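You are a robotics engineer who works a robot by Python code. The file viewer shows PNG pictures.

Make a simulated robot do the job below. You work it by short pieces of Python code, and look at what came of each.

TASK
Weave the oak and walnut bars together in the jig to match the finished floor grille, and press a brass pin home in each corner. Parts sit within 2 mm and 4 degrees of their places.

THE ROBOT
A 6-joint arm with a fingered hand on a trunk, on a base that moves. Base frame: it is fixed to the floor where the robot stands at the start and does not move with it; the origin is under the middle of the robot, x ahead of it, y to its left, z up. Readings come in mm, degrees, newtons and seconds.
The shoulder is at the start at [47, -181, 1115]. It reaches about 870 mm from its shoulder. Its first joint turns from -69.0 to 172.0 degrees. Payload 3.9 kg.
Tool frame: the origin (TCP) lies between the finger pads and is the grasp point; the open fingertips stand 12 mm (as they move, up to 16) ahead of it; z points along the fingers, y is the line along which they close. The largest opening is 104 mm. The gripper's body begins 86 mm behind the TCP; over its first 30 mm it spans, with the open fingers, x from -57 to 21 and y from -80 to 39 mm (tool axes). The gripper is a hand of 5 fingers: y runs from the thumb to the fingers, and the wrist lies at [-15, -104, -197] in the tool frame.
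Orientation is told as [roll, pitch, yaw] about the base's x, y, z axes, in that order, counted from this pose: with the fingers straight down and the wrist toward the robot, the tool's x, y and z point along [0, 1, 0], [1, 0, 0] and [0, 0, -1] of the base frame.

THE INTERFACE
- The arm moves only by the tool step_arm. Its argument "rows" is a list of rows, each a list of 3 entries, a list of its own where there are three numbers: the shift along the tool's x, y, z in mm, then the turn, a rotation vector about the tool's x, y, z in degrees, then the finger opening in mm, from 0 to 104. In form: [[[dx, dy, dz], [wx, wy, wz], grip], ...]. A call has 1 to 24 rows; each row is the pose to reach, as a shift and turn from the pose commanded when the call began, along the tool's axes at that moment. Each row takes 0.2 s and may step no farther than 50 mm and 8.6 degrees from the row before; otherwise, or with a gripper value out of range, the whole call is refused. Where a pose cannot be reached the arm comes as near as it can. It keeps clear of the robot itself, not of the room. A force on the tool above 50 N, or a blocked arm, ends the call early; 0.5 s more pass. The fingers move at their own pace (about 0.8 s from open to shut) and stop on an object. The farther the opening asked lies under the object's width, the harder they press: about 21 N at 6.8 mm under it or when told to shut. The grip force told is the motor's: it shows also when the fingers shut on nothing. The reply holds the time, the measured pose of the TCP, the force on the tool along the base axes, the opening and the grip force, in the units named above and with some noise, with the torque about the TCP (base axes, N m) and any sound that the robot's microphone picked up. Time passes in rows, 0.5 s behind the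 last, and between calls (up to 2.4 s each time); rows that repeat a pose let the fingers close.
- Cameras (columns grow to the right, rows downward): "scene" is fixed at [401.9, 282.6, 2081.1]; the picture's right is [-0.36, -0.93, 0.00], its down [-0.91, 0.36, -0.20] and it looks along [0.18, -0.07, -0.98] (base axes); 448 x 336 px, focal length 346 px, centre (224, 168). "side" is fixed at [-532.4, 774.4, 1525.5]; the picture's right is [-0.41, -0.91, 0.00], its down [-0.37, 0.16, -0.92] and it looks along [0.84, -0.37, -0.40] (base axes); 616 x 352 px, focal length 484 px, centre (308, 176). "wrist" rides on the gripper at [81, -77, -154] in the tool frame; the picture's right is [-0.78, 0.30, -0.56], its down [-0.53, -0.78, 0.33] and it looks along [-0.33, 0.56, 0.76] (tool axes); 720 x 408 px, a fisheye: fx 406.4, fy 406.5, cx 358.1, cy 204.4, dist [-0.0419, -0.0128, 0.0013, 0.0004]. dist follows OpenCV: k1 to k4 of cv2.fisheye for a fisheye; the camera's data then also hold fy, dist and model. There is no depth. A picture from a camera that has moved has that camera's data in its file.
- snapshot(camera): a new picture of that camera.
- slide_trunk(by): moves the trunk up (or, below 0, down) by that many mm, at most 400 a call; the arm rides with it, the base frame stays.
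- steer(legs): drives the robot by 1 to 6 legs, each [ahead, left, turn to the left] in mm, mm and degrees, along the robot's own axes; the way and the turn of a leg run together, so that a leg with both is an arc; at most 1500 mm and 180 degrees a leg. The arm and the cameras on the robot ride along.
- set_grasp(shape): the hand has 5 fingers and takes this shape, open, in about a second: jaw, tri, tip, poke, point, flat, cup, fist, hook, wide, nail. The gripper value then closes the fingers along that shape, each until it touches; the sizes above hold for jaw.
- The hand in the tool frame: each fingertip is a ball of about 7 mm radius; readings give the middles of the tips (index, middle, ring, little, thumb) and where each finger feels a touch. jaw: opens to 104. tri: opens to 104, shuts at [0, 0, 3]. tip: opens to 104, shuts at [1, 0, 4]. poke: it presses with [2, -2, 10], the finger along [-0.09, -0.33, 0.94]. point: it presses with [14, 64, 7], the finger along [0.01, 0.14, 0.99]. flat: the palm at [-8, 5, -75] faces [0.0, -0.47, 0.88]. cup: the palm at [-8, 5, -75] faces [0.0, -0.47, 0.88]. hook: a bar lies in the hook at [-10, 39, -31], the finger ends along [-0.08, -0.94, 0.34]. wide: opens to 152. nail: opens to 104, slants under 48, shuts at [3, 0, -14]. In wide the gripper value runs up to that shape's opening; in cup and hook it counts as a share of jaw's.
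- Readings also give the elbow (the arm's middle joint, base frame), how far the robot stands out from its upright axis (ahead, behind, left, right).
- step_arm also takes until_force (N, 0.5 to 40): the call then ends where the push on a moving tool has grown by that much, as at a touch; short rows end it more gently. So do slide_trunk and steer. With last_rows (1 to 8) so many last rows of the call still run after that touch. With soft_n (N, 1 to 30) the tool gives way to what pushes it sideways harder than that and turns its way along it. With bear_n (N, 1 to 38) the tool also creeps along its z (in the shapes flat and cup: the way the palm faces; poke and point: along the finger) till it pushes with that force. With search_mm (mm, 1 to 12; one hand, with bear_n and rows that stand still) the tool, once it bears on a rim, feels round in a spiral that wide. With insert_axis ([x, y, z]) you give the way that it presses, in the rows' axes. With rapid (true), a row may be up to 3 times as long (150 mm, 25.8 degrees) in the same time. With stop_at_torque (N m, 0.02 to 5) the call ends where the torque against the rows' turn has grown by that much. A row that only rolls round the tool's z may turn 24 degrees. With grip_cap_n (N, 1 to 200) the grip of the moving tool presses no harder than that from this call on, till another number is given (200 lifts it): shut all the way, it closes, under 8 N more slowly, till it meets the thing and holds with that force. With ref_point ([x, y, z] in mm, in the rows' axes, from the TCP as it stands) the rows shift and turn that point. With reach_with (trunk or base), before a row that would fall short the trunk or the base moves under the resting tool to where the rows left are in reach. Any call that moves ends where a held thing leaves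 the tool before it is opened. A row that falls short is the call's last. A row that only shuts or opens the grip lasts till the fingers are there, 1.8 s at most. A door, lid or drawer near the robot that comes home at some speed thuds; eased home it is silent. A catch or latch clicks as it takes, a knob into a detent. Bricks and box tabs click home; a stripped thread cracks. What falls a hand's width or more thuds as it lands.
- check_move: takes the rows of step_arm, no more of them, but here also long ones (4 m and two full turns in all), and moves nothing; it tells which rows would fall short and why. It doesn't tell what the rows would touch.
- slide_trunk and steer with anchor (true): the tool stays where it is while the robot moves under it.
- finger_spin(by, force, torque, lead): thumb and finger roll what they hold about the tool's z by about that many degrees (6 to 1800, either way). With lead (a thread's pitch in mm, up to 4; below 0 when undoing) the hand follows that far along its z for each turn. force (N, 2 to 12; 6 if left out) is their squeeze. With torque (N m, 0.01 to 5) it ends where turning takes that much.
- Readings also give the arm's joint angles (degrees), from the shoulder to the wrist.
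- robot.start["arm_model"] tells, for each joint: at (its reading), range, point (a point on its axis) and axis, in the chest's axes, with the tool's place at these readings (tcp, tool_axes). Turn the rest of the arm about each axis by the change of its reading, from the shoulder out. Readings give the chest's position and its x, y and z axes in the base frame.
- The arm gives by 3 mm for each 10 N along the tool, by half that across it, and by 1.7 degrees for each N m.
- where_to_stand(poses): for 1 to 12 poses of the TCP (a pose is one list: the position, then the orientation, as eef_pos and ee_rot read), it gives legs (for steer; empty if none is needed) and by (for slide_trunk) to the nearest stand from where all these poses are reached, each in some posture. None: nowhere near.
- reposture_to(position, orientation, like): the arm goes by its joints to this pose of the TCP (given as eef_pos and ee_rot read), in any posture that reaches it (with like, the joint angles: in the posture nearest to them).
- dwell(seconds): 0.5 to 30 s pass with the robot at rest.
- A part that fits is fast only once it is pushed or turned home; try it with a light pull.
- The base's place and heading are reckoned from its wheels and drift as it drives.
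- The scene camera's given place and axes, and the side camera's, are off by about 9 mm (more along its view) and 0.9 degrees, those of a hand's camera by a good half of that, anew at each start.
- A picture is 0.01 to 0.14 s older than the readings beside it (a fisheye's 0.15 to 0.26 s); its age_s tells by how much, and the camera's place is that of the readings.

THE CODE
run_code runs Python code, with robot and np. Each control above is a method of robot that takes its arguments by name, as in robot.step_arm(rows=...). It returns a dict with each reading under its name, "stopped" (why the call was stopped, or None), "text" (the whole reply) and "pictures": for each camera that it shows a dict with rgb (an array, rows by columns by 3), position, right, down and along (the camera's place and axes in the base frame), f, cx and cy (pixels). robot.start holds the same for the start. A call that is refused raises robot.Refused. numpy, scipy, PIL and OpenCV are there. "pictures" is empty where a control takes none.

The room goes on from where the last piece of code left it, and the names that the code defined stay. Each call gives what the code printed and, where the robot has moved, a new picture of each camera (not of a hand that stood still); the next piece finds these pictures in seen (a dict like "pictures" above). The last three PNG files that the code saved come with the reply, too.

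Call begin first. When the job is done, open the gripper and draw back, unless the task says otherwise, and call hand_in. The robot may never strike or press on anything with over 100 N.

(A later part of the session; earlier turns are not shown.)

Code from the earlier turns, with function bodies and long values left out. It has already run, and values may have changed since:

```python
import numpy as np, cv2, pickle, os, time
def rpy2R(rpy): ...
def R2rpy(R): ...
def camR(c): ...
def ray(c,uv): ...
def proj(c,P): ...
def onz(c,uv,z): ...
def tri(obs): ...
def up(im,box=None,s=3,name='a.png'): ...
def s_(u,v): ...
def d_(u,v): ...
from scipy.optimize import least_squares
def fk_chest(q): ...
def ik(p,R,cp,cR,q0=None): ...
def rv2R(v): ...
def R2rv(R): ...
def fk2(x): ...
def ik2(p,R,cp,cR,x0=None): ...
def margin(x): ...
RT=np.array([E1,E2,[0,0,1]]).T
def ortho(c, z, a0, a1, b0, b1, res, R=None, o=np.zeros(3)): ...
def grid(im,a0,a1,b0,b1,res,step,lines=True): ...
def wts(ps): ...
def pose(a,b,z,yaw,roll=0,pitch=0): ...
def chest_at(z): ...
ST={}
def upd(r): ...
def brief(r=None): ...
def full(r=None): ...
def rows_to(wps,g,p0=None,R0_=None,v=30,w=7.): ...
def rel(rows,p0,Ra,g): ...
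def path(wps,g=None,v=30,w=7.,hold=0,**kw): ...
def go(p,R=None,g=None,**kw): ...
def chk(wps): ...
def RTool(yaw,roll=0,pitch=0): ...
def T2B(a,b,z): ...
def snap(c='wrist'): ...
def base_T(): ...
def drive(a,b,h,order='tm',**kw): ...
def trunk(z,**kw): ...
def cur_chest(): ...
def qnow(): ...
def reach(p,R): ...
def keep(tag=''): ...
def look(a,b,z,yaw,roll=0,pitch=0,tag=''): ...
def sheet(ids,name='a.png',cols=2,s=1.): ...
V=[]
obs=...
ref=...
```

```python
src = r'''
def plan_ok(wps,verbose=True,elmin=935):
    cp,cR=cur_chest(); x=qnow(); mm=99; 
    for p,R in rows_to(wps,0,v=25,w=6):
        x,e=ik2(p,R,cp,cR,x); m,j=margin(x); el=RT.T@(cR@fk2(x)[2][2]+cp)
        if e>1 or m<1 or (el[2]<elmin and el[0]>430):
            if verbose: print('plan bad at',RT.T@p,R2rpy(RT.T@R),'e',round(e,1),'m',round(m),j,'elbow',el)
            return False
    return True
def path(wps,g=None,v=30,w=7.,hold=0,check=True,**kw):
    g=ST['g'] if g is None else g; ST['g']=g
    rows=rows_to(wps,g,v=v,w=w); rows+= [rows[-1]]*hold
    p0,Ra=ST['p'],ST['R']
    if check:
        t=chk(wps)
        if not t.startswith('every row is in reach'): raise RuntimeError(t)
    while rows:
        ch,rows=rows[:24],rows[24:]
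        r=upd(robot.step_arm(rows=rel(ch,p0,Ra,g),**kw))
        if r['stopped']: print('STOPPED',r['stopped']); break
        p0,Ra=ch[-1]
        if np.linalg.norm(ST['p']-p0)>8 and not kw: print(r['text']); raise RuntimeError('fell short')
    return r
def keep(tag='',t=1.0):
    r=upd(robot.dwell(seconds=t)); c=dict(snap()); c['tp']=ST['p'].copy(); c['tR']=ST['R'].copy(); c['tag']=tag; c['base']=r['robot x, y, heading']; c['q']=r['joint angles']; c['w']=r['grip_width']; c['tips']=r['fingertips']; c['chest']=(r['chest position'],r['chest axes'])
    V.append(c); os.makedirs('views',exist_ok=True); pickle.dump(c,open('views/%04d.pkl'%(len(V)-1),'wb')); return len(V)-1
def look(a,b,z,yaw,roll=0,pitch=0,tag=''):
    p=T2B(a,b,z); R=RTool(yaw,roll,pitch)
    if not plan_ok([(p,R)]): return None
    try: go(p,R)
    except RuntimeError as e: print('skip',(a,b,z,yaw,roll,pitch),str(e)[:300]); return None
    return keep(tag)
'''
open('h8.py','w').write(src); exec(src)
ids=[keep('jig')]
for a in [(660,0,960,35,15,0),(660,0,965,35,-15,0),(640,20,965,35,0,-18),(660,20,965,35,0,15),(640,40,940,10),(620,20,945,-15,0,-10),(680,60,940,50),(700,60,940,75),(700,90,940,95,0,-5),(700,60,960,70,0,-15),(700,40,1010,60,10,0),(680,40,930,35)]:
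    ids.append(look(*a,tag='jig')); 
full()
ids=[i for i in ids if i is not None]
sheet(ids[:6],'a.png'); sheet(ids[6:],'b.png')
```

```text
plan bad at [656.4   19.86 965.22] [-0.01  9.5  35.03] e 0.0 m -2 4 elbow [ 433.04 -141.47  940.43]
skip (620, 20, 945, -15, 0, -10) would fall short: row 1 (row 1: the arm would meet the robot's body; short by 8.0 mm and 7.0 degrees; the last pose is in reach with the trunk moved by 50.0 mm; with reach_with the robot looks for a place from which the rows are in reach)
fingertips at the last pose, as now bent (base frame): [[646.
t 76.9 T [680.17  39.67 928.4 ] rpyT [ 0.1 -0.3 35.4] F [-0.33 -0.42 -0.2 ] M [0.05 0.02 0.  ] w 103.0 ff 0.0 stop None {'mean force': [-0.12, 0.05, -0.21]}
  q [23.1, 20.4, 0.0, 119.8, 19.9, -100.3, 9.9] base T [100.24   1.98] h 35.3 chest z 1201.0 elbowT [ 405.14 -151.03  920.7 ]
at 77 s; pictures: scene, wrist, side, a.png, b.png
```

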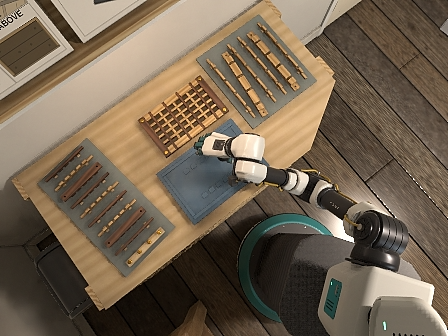

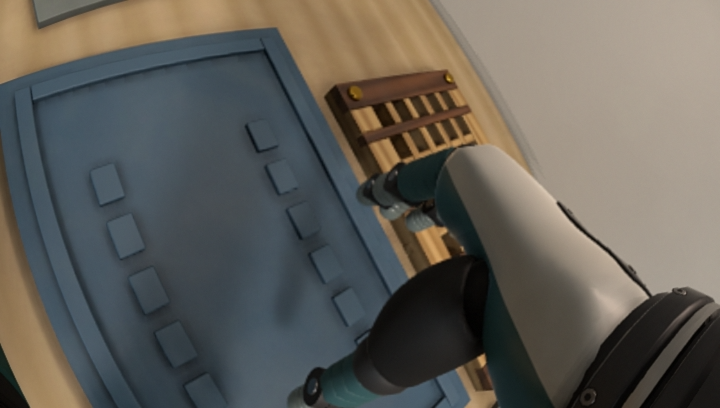

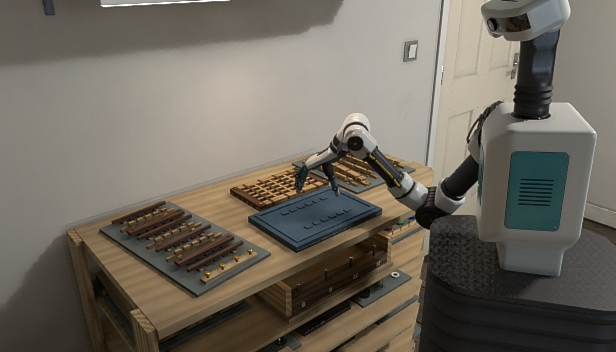

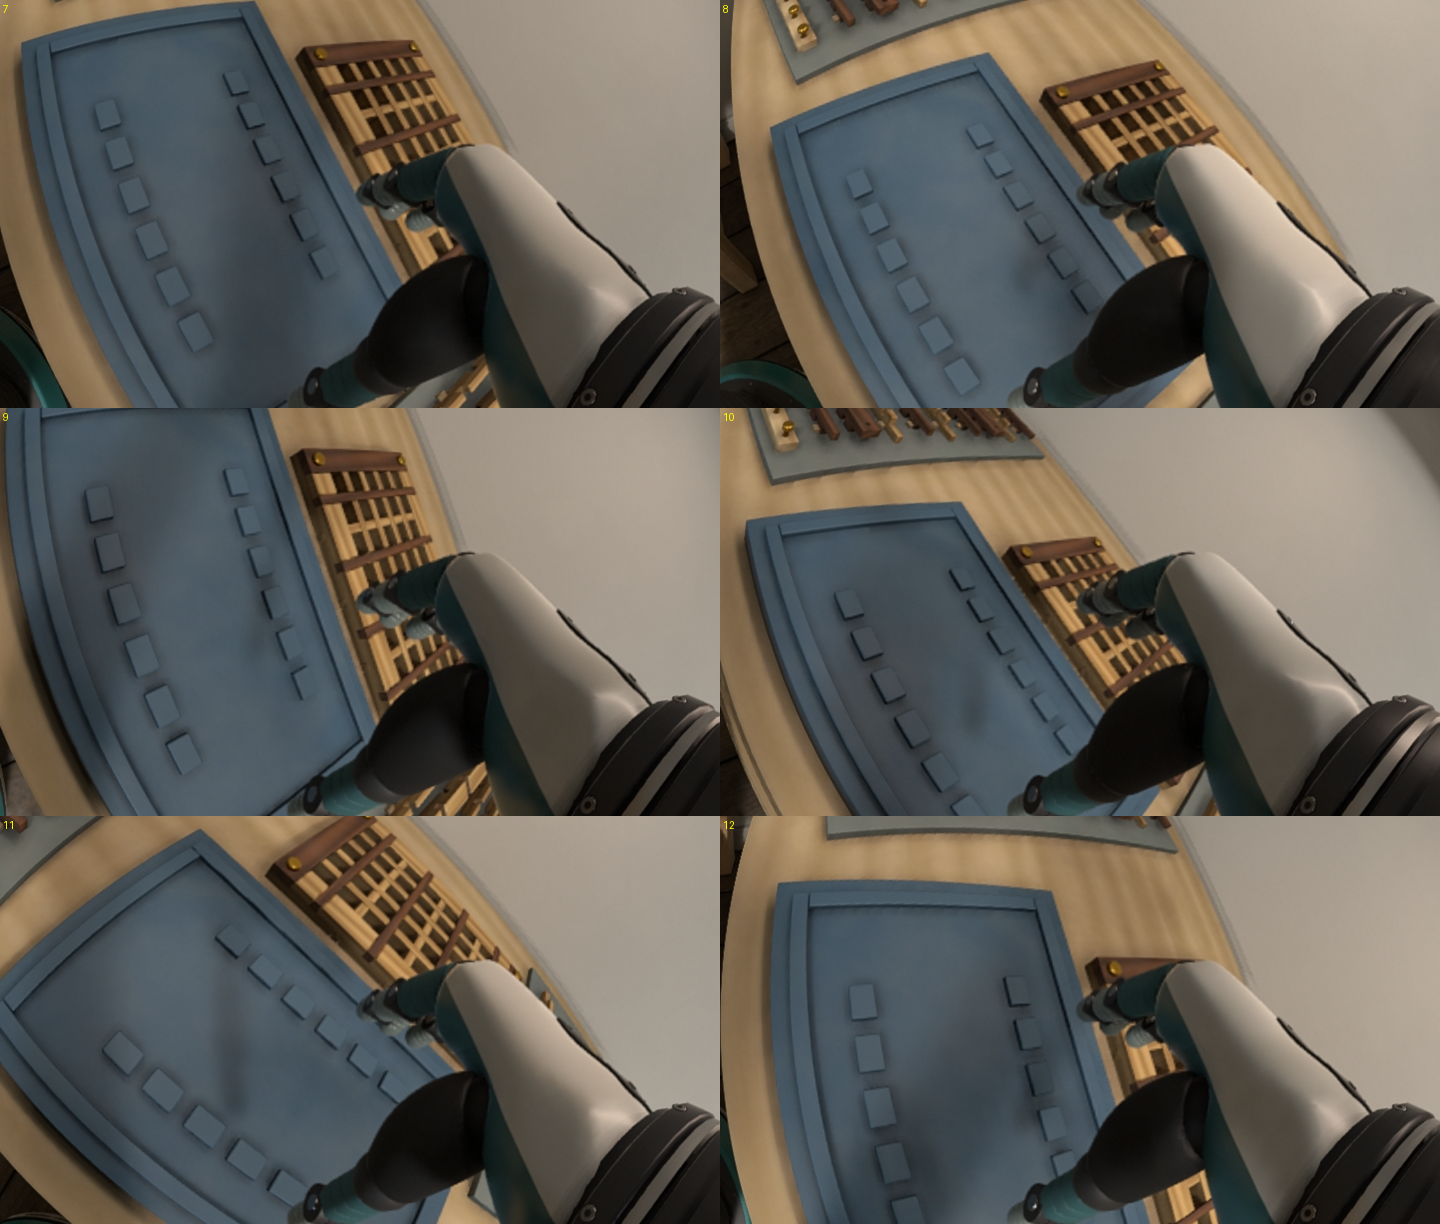

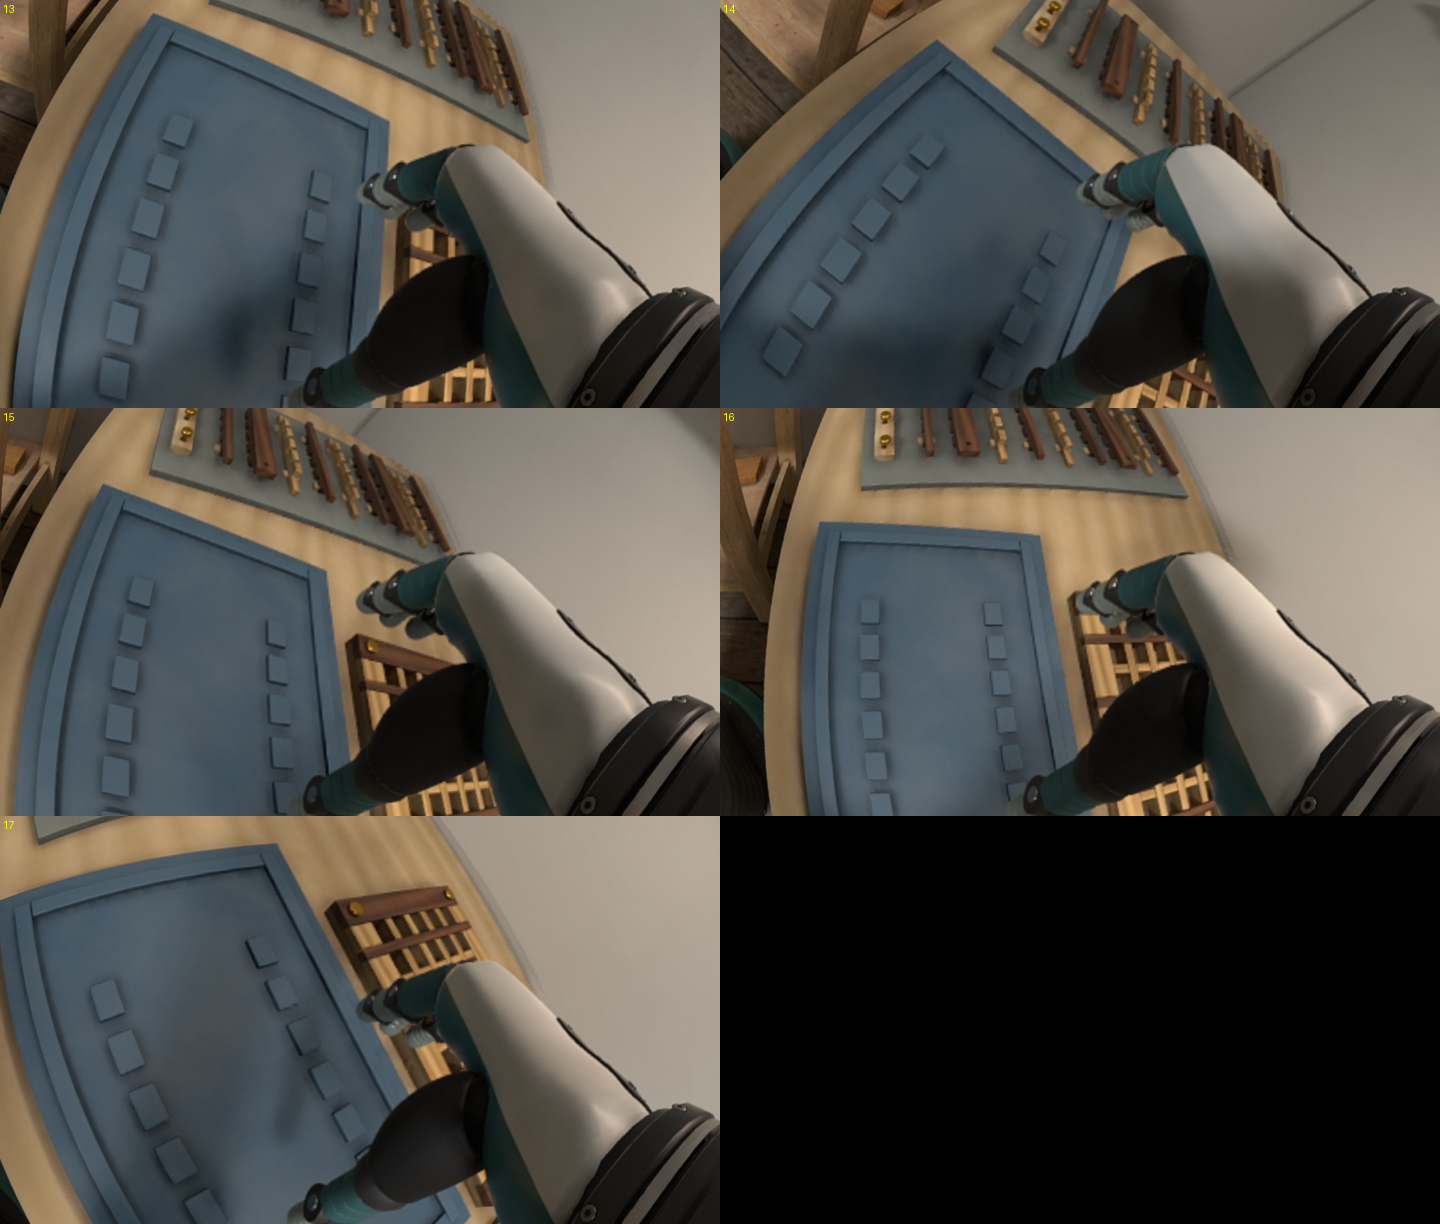

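```python
M={7:([(107,114),(119,152),(134,195),(152,240),(173,286),(196,331)],[(236,82),(250,114),(267,149),(286,186),(304,224),(324,262)]),
8:([(140,183),(154,218),(171,255),(192,294),(216,335),(242,375)],[(260,135),(278,164),(298,195),(320,228),(343,263),(367,296)]),
9:([(99,95),(110,144),(124,195),(142,247),(162,299),(184,346)],[(236,74),(248,112),(260,153),(275,195),(290,236),(303,275)]),
10:([(129,196),(145,235),(168,276),(192,320),(220,363)],[(242,171),(261,200),(280,232),(301,266),(324,299)]),
11:([(123,236),(162,273),(204,309),(246,343)],[(233,124),(266,155),(299,186),(332,215),(363,243)]),
12:([(143,185),(150,236),(159,291),(172,346)],[(297,174),(308,217),(320,262),(332,307)]),
13:([(178,130),(163,172),(148,218),(134,269),(123,323),(114,377)],[(321,186),(315,226),(309,270),(303,316)]),
14:([(207,151),(180,182),(151,219),(121,260),(91,304),(63,351)],[(333,248),(316,285),(298,324)]),
15:([(141,183),(133,222),(125,266),(119,315),(116,367)],[(276,225),(277,261),(280,301),(282,344)]),
16:([(150,203),(149,238),(150,277),(152,317),(156,358)],[(272,206),(276,239),(281,275),(286,312),(292,349)]),
17:([(107,184),(126,235),(149,290),(176,343)],[(262,135),(282,176),(303,220),(326,264),(348,307)])}
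def setcam(c,pos,R):
    d={k:c[k] for k in c if k in('f','fy','cx','cy','dist','model','rgb')}; d['position']=pos; d['right'],d['down'],d['along']=R.T; return d
def orth(R): U,_,W=np.linalg.svd(R); return U@W
C0p=np.array([80.,-75.7,-153.1]); C0R=rv2R(np.radians([-38.6,38.5,143.6]))
def camA(c,x): R=orth(camR(c)); return setcam(c,c['position']+R@x[:3],R@rv2R(np.radians(x[3:6])))
def camB(c,x): R=c['tR']@C0R; return setcam(c,c['tp']+c['tR']@C0p+R@x[:3],R@rv2R(np.radians(x[3:6])))
def res(x,cf):
    o=T2B(*x[6:9]); Rj=RT@rv2R(np.radians(x[9:12])); out=[]
    for i,(n,f) in M.items():
        c=cf(V[i],x)
        for s,l in((-1,n),(1,f)):
            Pj=np.array([[s*x[12],(2.5-k)*x[13],0] for k in range(len(l))])
            out.append((proj(c,Pj@Rj.T+o)-(np.array(l)-.5)).ravel())
    return np.concatenate(out)
for cf in (camA,camB):
    s=least_squares(res,np.r_[np.zeros(6),655,66,875,0,0,0,53,30],args=(cf,)); print(s.x,np.sqrt(np.mean(s.fun**2)))
    if cf is camA: xA=s.x
```

```text
[  2.47  -5.26  -5.04   0.24   0.65  -0.75 656.33  67.81 880.64   0.17   0.06   0.5   52.07  30.07] 0.7542701235500974
[  4.18  -4.58  -9.7    0.45   0.32  -0.53 654.15  68.29 882.66   0.44   0.19   0.6   52.44  30.3 ] 0.7246953819174106
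at 77 s; pictures: none, as the robot has not moved
```

```python
src = r'''
from scipy.ndimage import map_coordinates, gaussian_filter1d
def setcam(c,pos,R):
    d={k:c[k] for k in c if k in('f','fy','cx','cy','dist','model','rgb')}; d['position']=pos; d['right'],d['down'],d['along']=R.T; return d
def orth(R): U,_,W=np.linalg.svd(R); return U@W
def polymask(poly):
    m=np.zeros((408,720),np.uint8); cv2.fillPoly(m,[np.array(poly,np.int32)],1); return m>0
HM_OPEN=polymask([(350,180),(400,150),(460,135),(500,140),(720,280),(720,408),(280,408),(285,380),(345,345),(380,285),(430,250),(395,238),(350,205)])
def chan(rgb,kind):
    f=(rgb.astype(np.float32)/255)
    if kind=='g': return f@np.array([.3,.59,.11],np.float32)
    if kind=='rb': return f[...,0]-f[...,2]
    if kind=='r': return f[...,0]
    if kind=='gb': return f[...,1]-f[...,2]
def measure(c,img,Pm,Tm,Nm,w=4,pol=-1,mask=None,thr=0.004,half=1.5):
    # Pm points, Tm edge direction, Nm outward direction (3D). pol=-1: darker outside. returns uv found, normal, strength, ok
    u=proj(c,Pm); t=proj(c,Pm+Tm*.5)-u; t/=np.linalg.norm(t,axis=1)[:,None]+1e-9
    n=np.stack([-t[:,1],t[:,0]],1); s=np.sign(((proj(c,Pm+Nm*.5)-u)*n).sum(1)); n*=s[:,None]
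    ss=np.arange(-w-2,w+2.01,.25); tt=np.linspace(-half,half,5)
    G=u[:,None,None,:]+n[:,None,None,:]*ss[None,:,None,None]+t[:,None,None,:]*tt[None,None,:,None]
    pr=map_coordinates(img,[G[...,1],G[...,0]],order=1,mode='nearest').mean(2)
    d=gaussian_filter1d(pr,2.5,axis=1,order=1)*4
    pol=np.broadcast_to(pol,(len(u),)); d=np.where(pol[:,None]==0,np.abs(d),d*pol[:,None])
    k=d[:,8:-8].argmax(1)+8; ii=np.arange(len(u)); a,b,cc=d[ii,k-1],d[ii,k],d[ii,k+1]
    off=ss[k]+.25*np.clip(.5*(a-cc)/np.minimum(a-2*b+cc,-1e-9),-1,1)
    ok=(b>thr)&(k>8)&(k<len(ss)-9)&(u[:,0]>w+3)&(u[:,0]<716-w)&(u[:,1]>w+3)&(u[:,1]<404-w)
    ok&=((Pm-c['position'])@c['along'])>0
    if mask is not None:
        ui=np.clip(np.round(u).astype(int),0,[719,407]); ok&=~mask[ui[:,1],ui[:,0]]
    return u+n*off[:,None],n,b,ok
def seg(p0,p1,nrm,k,m=.15):
    p0=np.array(p0,float);p1=np.array(p1,float); s=np.linspace(m,1-m,k)[:,None]; t=(p1-p0)/np.linalg.norm(p1-p0)
    return np.c_[p0+(p1-p0)*s,np.tile(t,(k,1)),np.tile(nrm,(k,1))]
def rect(x0,x1,y0,y1,z,kx,ky,sg=1,m=.2):
    return np.concatenate([seg((x0,y0,z),(x0,y1,z),(-sg,0,0),ky,m),seg((x1,y0,z),(x1,y1,z),(sg,0,0),ky,m),seg((x0,y0,z),(x1,y0,z),(0,-sg,0),kx,m),seg((x0,y1,z),(x1,y1,z),(0,sg,0),kx,m)])
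def ortho2(c,o,R,z,a0,a1,b0,b1,res): return ortho(c,z,a0,a1,b0,b1,res,R=R,o=o)
'''
open('h9.py','w').write(src); exec(src)
o=T2B(*xA[6:9]); Rj=RT@rv2R(np.radians(xA[9:12]))
for i,nm in((7,'a.png'),(16,'b.png')):
    grid(ortho2(camA(V[i],xA),o,Rj,0,-125,125,-175,175,.25),-125,125,-175,175,.25,20,False).save(nm)
```

```text
at 77 s; pictures: a.png, b.png
```

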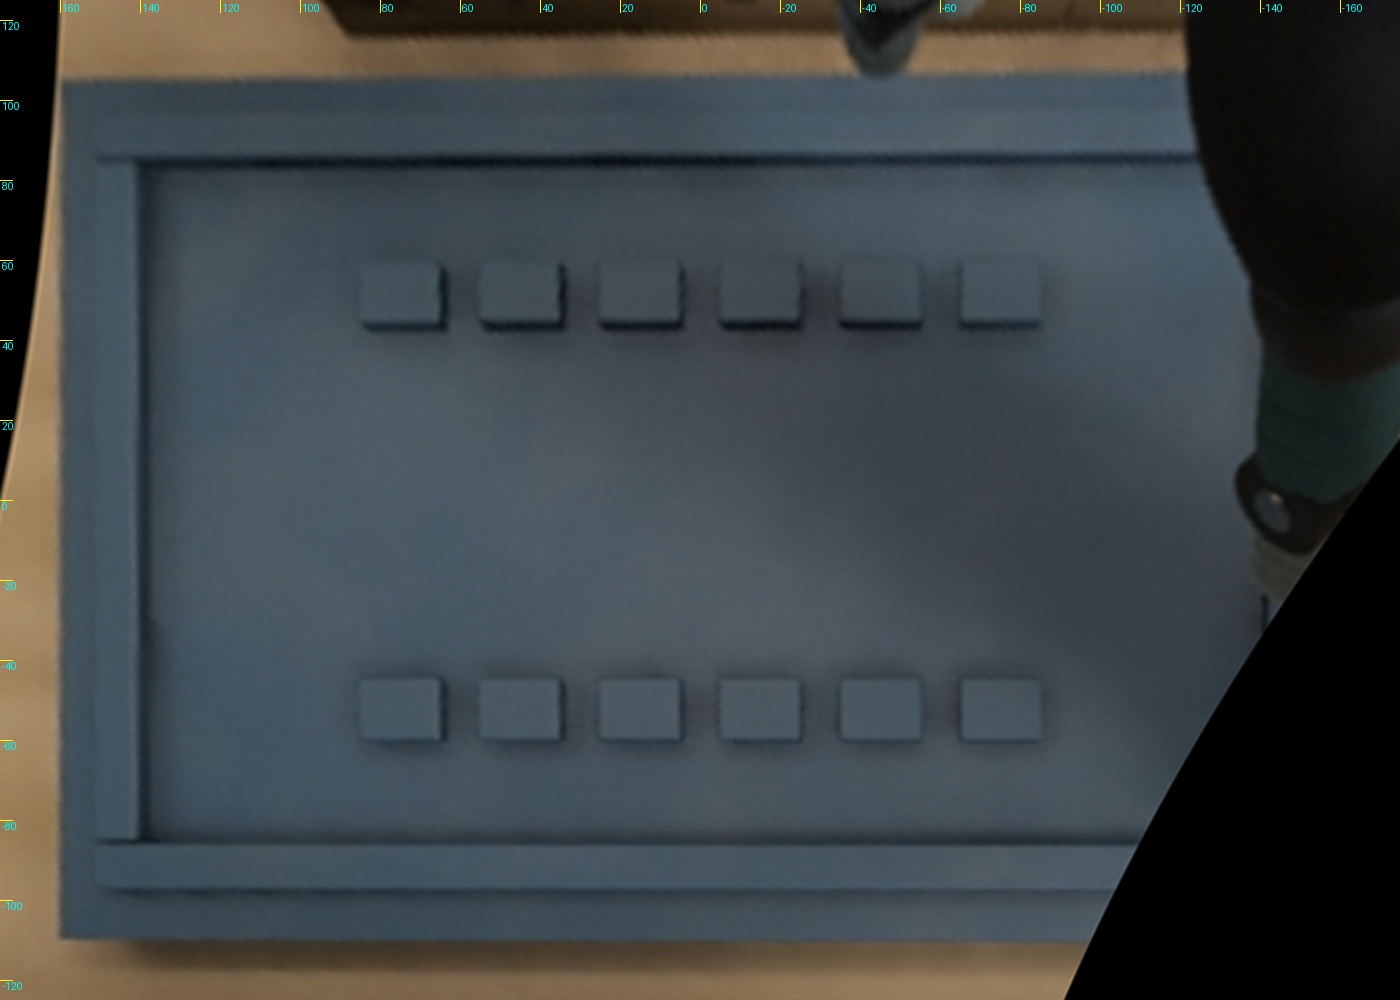

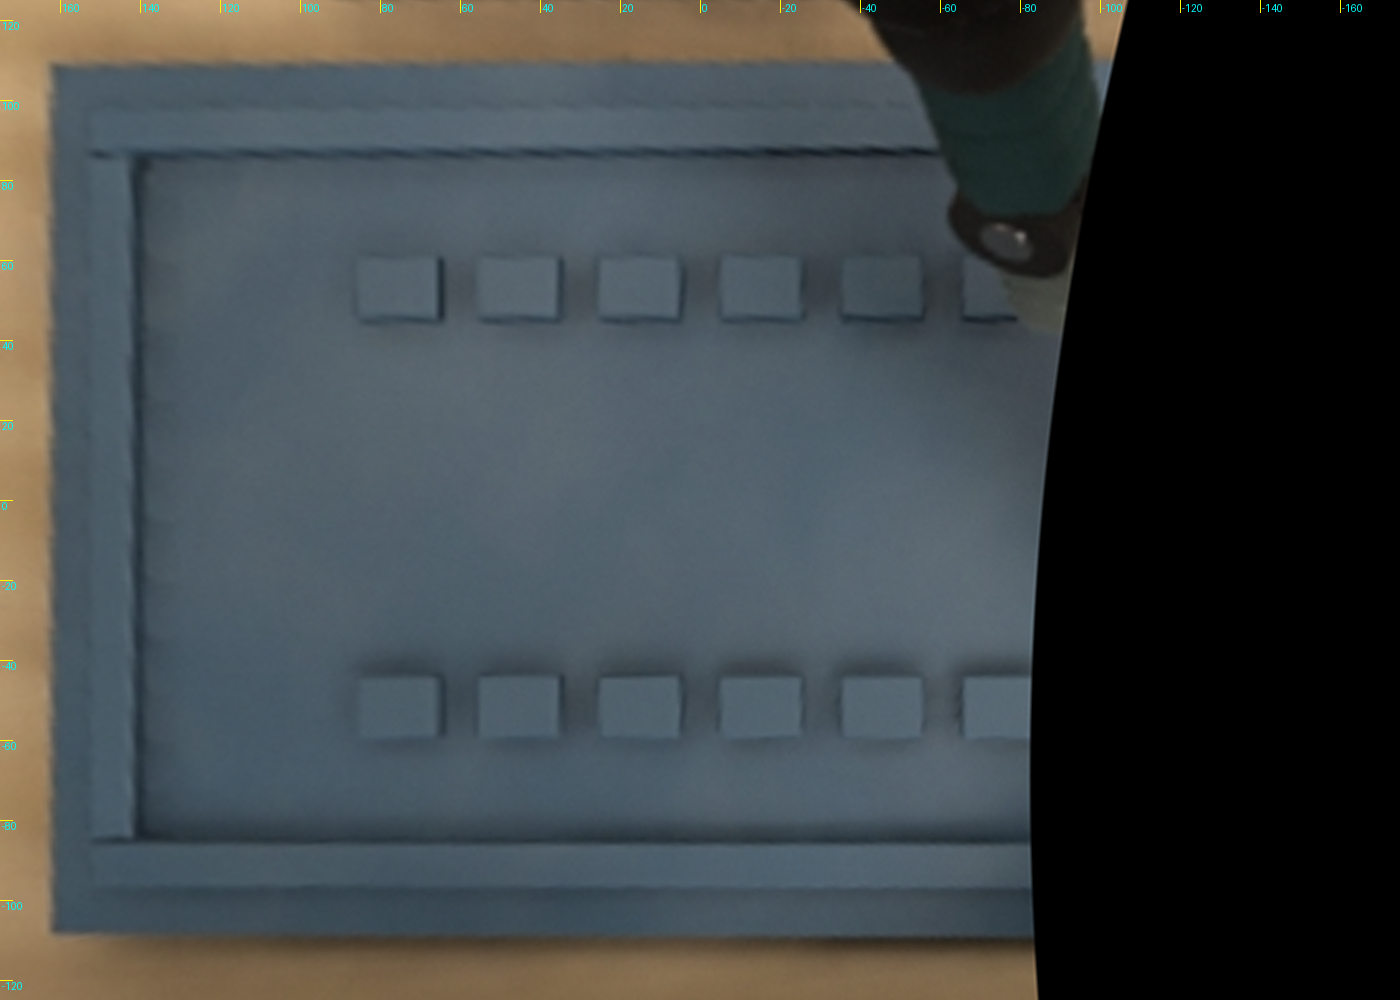

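```python
def jigmodel(g):
    bx,sx,sy,rx,ry,rz,px,py,pz=g
    L=[rect(s*bx-sx/2,s*bx+sx/2,(2.5-k)*30-sy/2,(2.5-k)*30+sy/2,0,3,4) for s in(-1,1) for k in range(6)]
    A=np.concatenate(L); B=rect(-rx,rx,-ry,ry,rz,14,24,sg=-1,m=.04); C=rect(-px,px,-py,py,pz,16,26,m=.03)
    return np.concatenate([A,B,C]),np.r_[np.zeros(len(A)),np.ones(len(B)),2*np.ones(len(C))].astype(int)
g=np.array([52.3,15.2,20.5,86.3,141.3,0,108.5,163.,-3])
ids=list(range(0,18))
def inj(c,o,Rj): return setcam(c,Rj.T@(c['position']-o),Rj.T@camR(c))
def pert(c,d): R=camR(c); return setcam(c,c['position']+R@d[:3],R@rv2R(np.radians(d[3:6])))
CJ={i:inj(camA(V[i],xA),o,Rj) for i in ids}
def jigmeas(c,g,w,mask=HM_OPEN):
    E,kind=jigmodel(g); G=chan(c['rgb'],'g'); RB=chan(c['rgb'],'rb')
    uv,n,b,ok=measure(c,G,E[:,:3],E[:,3:6],E[:,6:9],w=w,pol=-1,mask=mask)
    uv2,n2,b2,ok2=measure(c,RB,E[:,:3],E[:,3:6],E[:,6:9],w=w+2,pol=1,mask=mask,thr=.02)
    vis=((c['position']-E[:,:3])*E[:,6:9]).sum(1)<0
    k=kind==2; uv[k]=uv2[k]; ok[k]=(ok2&vis)[k]
    return uv,n,ok
for it in range(4):
    ms={i:jigmeas(CJ[i],g,[5,3,2,2][it]) for i in ids}
    def res(x):
        E,_=jigmodel(x[:9]); out=[]
        for k,i in enumerate(ids):
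            uv,n,ok=ms[i]; out.append(((proj(pert(CJ[i],x[9+6*k:15+6*k]),E[ok,:3])-uv[ok])*n[ok]).sum(1))
        return np.concatenate(out)
    s=least_squares(res,np.r_[g,np.zeros(6*len(ids))],loss='soft_l1',f_scale=.3,max_nfev=12)
    g=s.x[:9]
    for k,i in enumerate(ids): CJ[i]=pert(CJ[i],s.x[9+6*k:15+6*k])
    print(g,len(s.fun),np.median(np.abs(s.fun)),np.sqrt(np.mean(s.fun**2)))
def he(x,cf,ids):
    o=T2B(*x[6:9]); Rj=RT@rv2R(np.radians(x[9:12])); out=[]
    for i in ids:
        c=inj(cf(V[i],x),o,Rj); Rm=camR(CJ[i]); pm=CJ[i]['position']*x[12]
        tc=np.array([0,30,185.])
        out.append(np.r_[c['position']+camR(c)@tc-pm-Rm@tc,np.degrees(R2rv(camR(c)@Rm.T))*3])
    return np.array(out)
for cf in (camA,camB):
    s=least_squares(lambda x:he(x,cf,ids[7:]).ravel(),np.r_[xA[:12],1.]); print(s.x,s.x[12]*1000); e=he(s.x,cf,ids); e[:,3:]/=3; print(np.c_[ids,e]); print(e[7:].std(0))
```

```text
[ 52.32  14.82  19.69  86.51 141.34   0.11 109.5  163.34  -2.81] 4088 0.2897968304112908 0.5881835739598504
[ 51.99  14.75  19.62  85.97 140.91   0.11 109.9  164.82  -4.59] 4113 0.1301686598707935 0.2565360519386381
[ 51.99  14.75  19.61  85.96 140.91   0.11 109.9  164.84  -4.61] 4106 0.12936595090137498 0.2565003731295498
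[ 51.99  14.75  19.61  85.96 140.91   0.11 109.9  164.84  -4.61] 4106 0.12961993592903048 0.2564873732373298
[  2.78  -4.25  -5.15   0.52   0.64  -0.61 656.56  67.63 882.37   0.09  -0.14   0.52   1.  ] 1001.9260755347048
[[ 0.    1.14 -0.7  -0.61 -0.11  0.01  0.03]
 [ 1.   -0.33 -0.12 -0.16 -0.06  0.03  0.16]
 [ 2.   -0.33 -0.72  0.51 -0.18 -0.12 -0.13]
 [ 3.    0.07 -0.56 -0.31  0.   -0.08  0.01]
 [ 4.   -0.02  0.74 -0.23 -0.01  0.1   0.03]
 [ 5.   -0.8   0.4  -0.46 -0.06  0.12  0.04]
 [ 6.    0.49 -0.34 -0.36  0.03  0.01  0.03]
 [ 7.   -0.23  0.51 -0.79 -0.07  0.02 -0.04]
 [ 8.   -0.34 -0.37 -0.29 -0.1  -0.04 -0.05]
 [ 9.   -0.    0.61  0.83 -0.03 -0.    0.1 ]
 [10.    0.44  0.57 -0.58  0.04  0.01 -0.  ]
 [11.    0.05 -0.34  0.4  -0.03 -0.01  0.04]
 [12.   -0.51 -0.51 -0.77  0.09 -0.05  0.05]
 [13.    0.07 -0.28  0.03 -0.1  -0.01 -0.05]
 [14.   -0.22 -0.06  1.14 -0.02 -0.05  0.  ]
 [15.    0.03 -0.04  0.24  0.11  0.06  0.01]
 [16.    0.61  0.4   1.03 -0.03  0.06 -0.01]
 [17.    0.11 -0.52 -1.23  0.1   0.03 -0.01]]
[0.31 0.42 0.76 0.07 0.04 0.04]
[  3.3   -5.01 -10.21   0.49   0.51  -0.83 654.4   68.09 883.79  -0.05  -0.07   0.75   1.01] 1012.6861203319721
[[ 0.   -0.66 -0.16 -1.48 -0.17  0.03  0.07]
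 [ 1.   -2.    1.65 -1.1  -0.02  0.1   0.16]
 [ 2.   -0.24  1.05  0.47  0.06 -0.03 -0.06]
 [ 3.   -0.29 -0.02  0.89  0.05  0.   -0.15]
 [ 4.   -0.18  1.9   0.2   0.    0.25  0.02]
 [ 5.   -1.38 -0.96  0.29 -0.05 -0.02 -0.13]
 [ 6.    1.16  0.88  0.47  0.02  0.01  0.  ]
 [ 7.   -0.19  0.42 -0.59  0.05  0.07 -0.01]
 [ 8.    0.08  0.36 -0.06 -0.06 -0.06 -0.02]
 [ 9.    0.52  0.14 -1.32 -0.03 -0.02 -0.07]
 [10.    0.13  0.23 -0.09 -0.06 -0.03 -0.01]
 [11.   -0.54 -0.69  0.51 -0.09 -0.09 -0.01]
 [12.   -0.31  0.5  -1.07  0.18 -0.02  0.01]
 [13.   -0.31 -0.8   0.99 -0.05  0.08 -0.04]
 [14.    0.32  0.59 -0.04  0.01  0.02  0.04]
 [15.   -0.32 -0.05  0.44 -0.03 -0.    0.11]
 [16.    0.9  -0.34  0.75 -0.13  0.01 -0.03]
 [17.   -0.28 -0.37  0.47  0.05  0.03  0.04]]
[0.42 0.46 0.71 0.08 0.05 0.05]
at 77 s; pictures: none, as the robot has not moved
```

```python
s=least_squares(lambda x:he(np.r_[x,1.],camA,ids[1:]).ravel(),np.r_[xA[:12]]); HE=s.x[:6].copy(); print(s.x)
JO=T2B(*s.x[6:9]); JR=RT@rv2R(np.radians([0,0,s.x[11]]))
def cam(c): return camA(c,HE)
GJ=np.array([52,14.75,19.6,86,141,0.1,110,165,-4.6])
go(T2B(700,20,990),RTool(35))
drive(160,0,35); full()
ids=[]
for a in [(850,-10,925,35),(830,-90,920,10),(850,60,920,60),(790,0,920,0,0,-15)]:
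    ids.append(look(*a,tag='model'))
full()
ids=[i for i in ids if i is not None]; sheet(ids,'a.png')
```

```text
[  2.35  -4.04  -4.89   0.45   0.64  -0.58 656.11  67.31 882.15   0.05  -0.1    0.47]
t 79.5 T [759.05  17.6  989.4 ] rpyT [ 0.   0.3 34.7] F [ 0.33 -0.3   0.2 ] M [-0.03 -0.02  0.01] w 103.0 ff 0.1 stop None 
  q [31.1, 28.4, 0.0, 119.6, 29.1, -106.8, 14.2] base T [159.82  -1.69] h 34.9 chest z 1200.6 elbowT [ 509.01 -170.35  958.4 ]
plan bad at [822.42  33.36 917.65] [-1.95 -6.82 33.14] e 0.0 m 31 4 elbow [ 483.65 -159.5   933.69]
t 87.3 T [849.43  61.16 915.7 ] rpyT [ 0.1 -0.1 60.3] F [ 0.   0.  -0.5] M [ 0.01 -0.03  0.  ] w 103.0 ff 0.1 stop None {'mean force': [0.03, 0.39, -0.08]}
  q [42.1, 24.3, 0.0, 85.3, 39.0, -90.3, -22.5] base T [159.63  -1.64] h 34.9 chest z 1201.9 elbowT [ 537.64 -126.55  983.5 ]
at 87 s; pictures: scene, wrist, side, a.png
```

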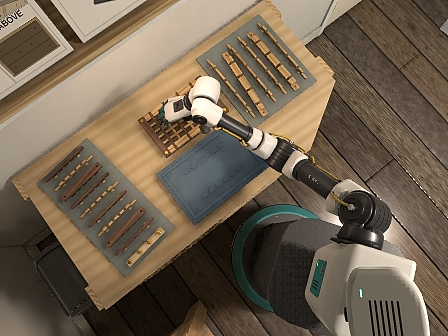

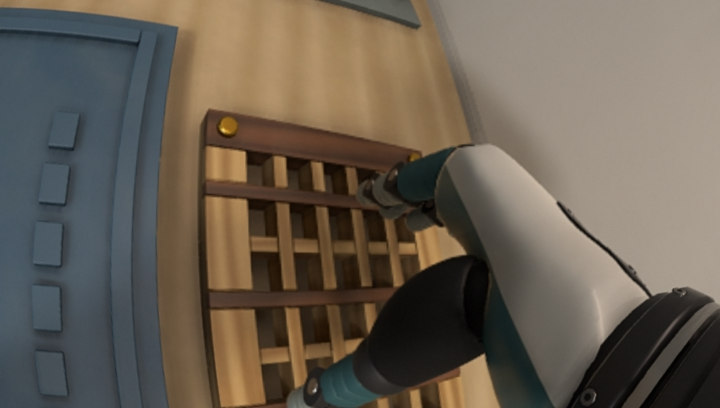

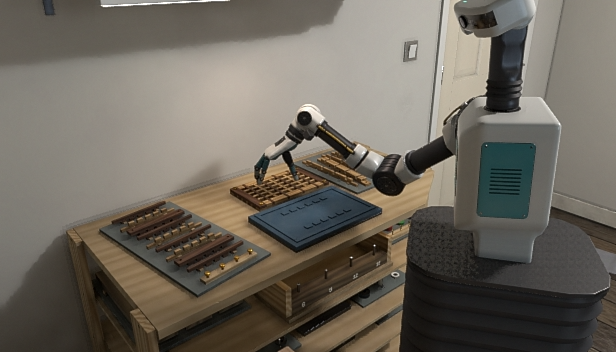

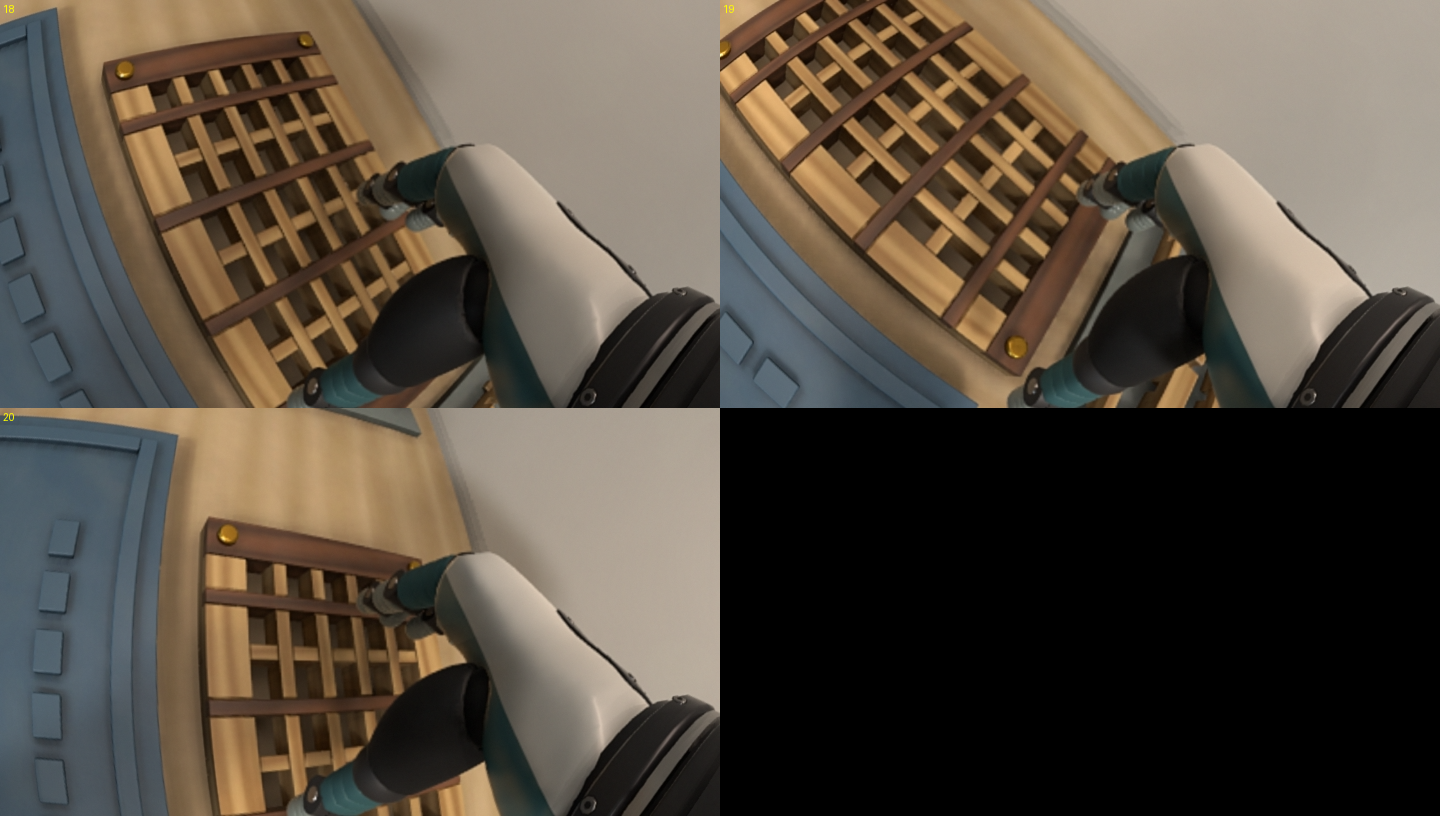

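```python
for k,o_ in {'pFL':[(18,(124.5,69.5)),(20,(228,126))],'pBL':[(18,(305,40)),(20,(414,158))],'cFL':[(18,(107,62)),(20,(210,110))],'w1':[(18,(123,122)),(20,(207,181)),(19,(14,92))],'w2':[(18,(158,219)),(20,(210,291)),(19,(64,161))]}.items():
    p,e=tri([(cam(V[i]),np.array(uv,float)) for i,uv in o_]); print(k,JR.T@(p-JO),np.array(e))
for i,nm in((18,'a.png'),(19,'b.png')):
    grid(ortho2(cam(V[i]),JO,JR,-1,110,320,-200,130,.22),110,320,-200,130,.22,10,False).save(nm)
```

```text
pFL [151.82  97.91 -12.34] [0.3  0.32]
pBL [322.29 110.1  -28.06] [0.68 0.7 ]
cFL [142.05 111.82 -18.47] [0.94 0.99]
w1 [138.45  55.28  -2.43] [1.25 3.02 3.88]
w2 [138.13  -4.02  -3.94] [2.61 2.57 2.81]
at 87 s; pictures: a.png, b.png
```

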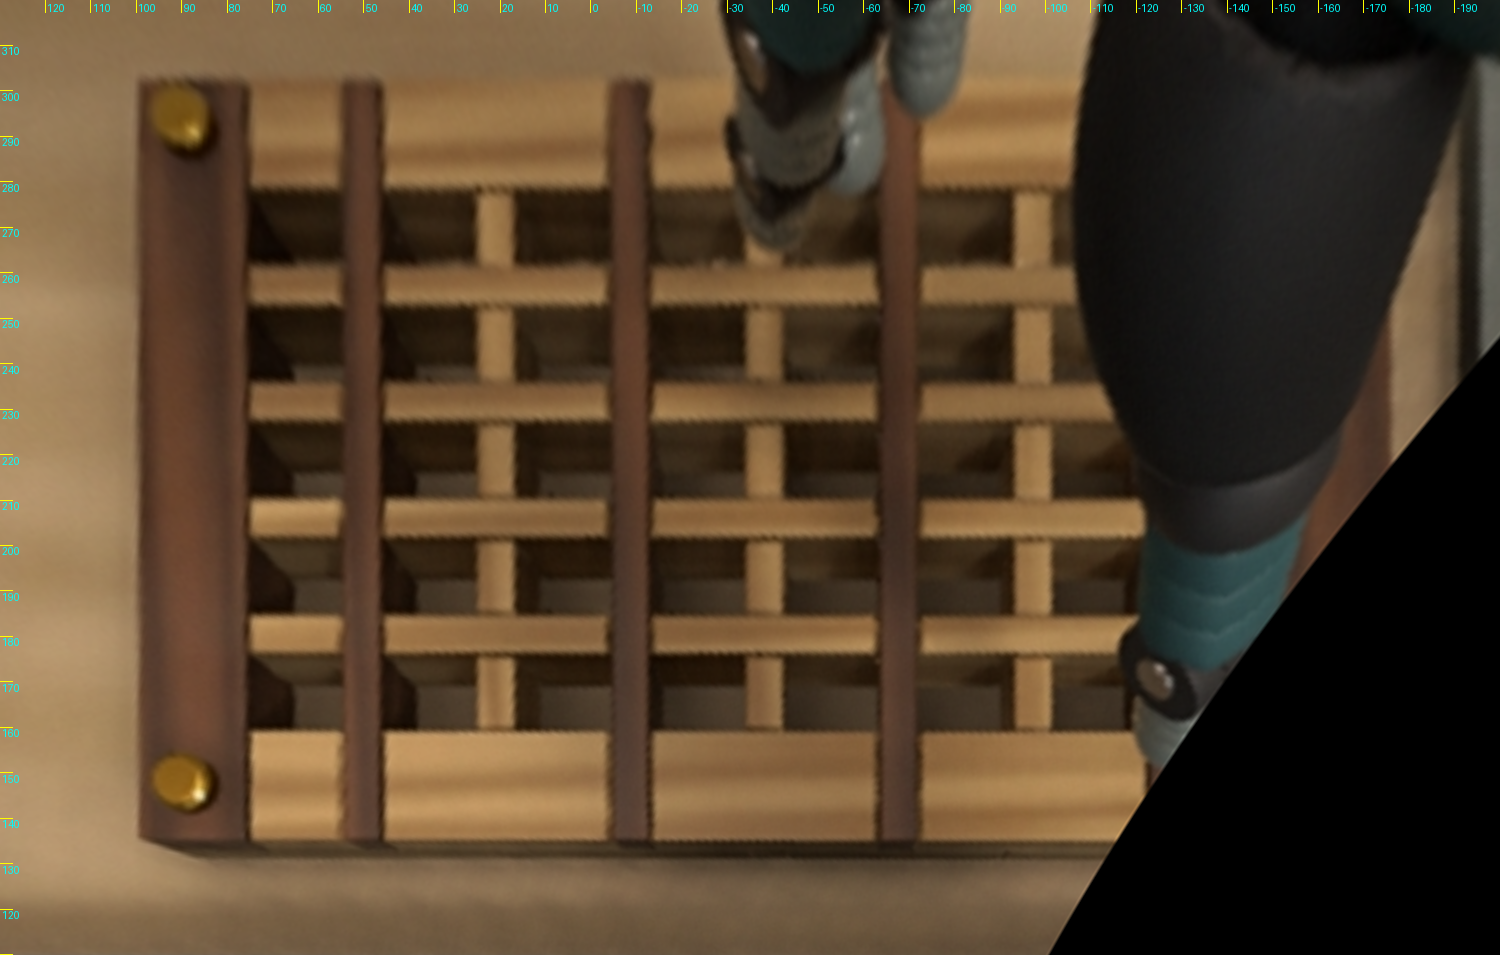

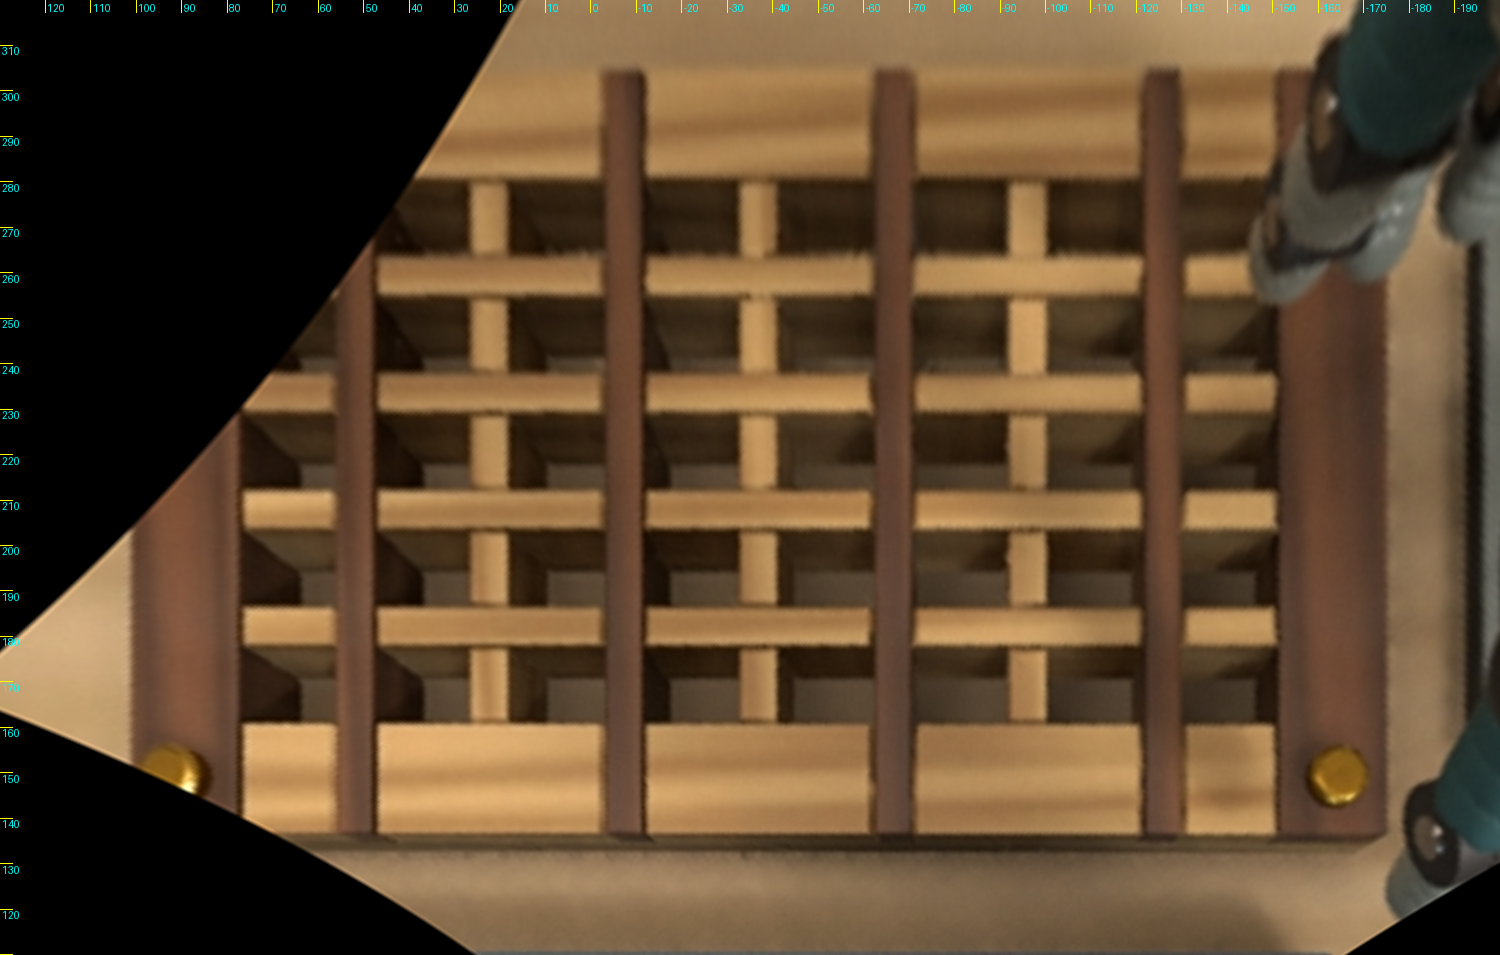

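```python
pcs=[];Rs=[]
for c in V[1:]:
    k=cam(c); pcs.append(c['tR'].T@(k['position']-c['tp'])); Rs.append(c['tR'].T@camR(k))
CP=np.mean(pcs,0); CR=orth(np.mean(Rs,0)); print(CP,np.std(pcs,0),np.degrees(R2rv(CR)))
def tool_of(k): R=camR(k)@CR.T; return k['position']-R@CP,R
go(T2B(800,20,990),RTool(60))
drive(160,-260,45,'mt'); full()
ids=[keep('long')]
for a in [(860,-230,950,90),(860,-330,950,90),(860,-430,950,90),(850,-350,950,45),(800,-280,950,20),(830,-460,950,20)]:
    ids.append(look(*a,tag='long'))
full()
ids=[i for i in ids if i is not None]; sheet(ids,'a.png')
```

```text
[  81.89  -75.02 -159.7 ] [0.88 1.01 0.82] [-39.4   38.95 142.75]
t 92.0 T [ 785.8  -131.31  992.9 ] rpyT [-0.2  0.4 69.8] F [-0.71 -0.63  0.  ] M [-0.03 -0.    0.05] w 103.0 ff 0.0 stop None 
  q [38.1, 35.4, 0.0, 105.3, 50.5, -100.3, -8.5] base T [ 157.26 -264.36] h 45.1 chest z 1201.3 elbowT [ 568.64 -385.33  995.1 ]
plan bad at [ 858.65 -410.03  948.95] [ 0.15  0.01 78.83] e 12.8 m 38 3 elbow [ 564.31 -586.32 1211.72]
plan bad at [ 856.41 -417.54  948.72] [ 0.18  0.01 84.26] e 4.2 m 22 3 elbow [ 571.18 -572.55 1245.14]
plan bad at [ 858.91 -432.54  948.72] [ 0.18  0.01 84.26] e 4.5 m 21 3 elbow [ 571.49 -572.4  1244.07]
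t 100.1 T [ 861.53 -430.04  948.6 ] rpyT [ 0.2  0.  90.1] F [-0.85  0.67 -0.6 ] M [ 0.02  0.   -0.03] w 103.0 ff 0.0 stop None {'mean force': [0.07, -0.02, -0.14]}
  q [6.5, 86.3, 0.0, 69.5, 119.6, -76.7, -69.0] base T [ 157.26 -264.36] h 45.1 chest z 1200.3 elbowT [ 561.75 -585.11 1179.6 ]
at 100 s; pictures: scene, wrist, side, a.png
```

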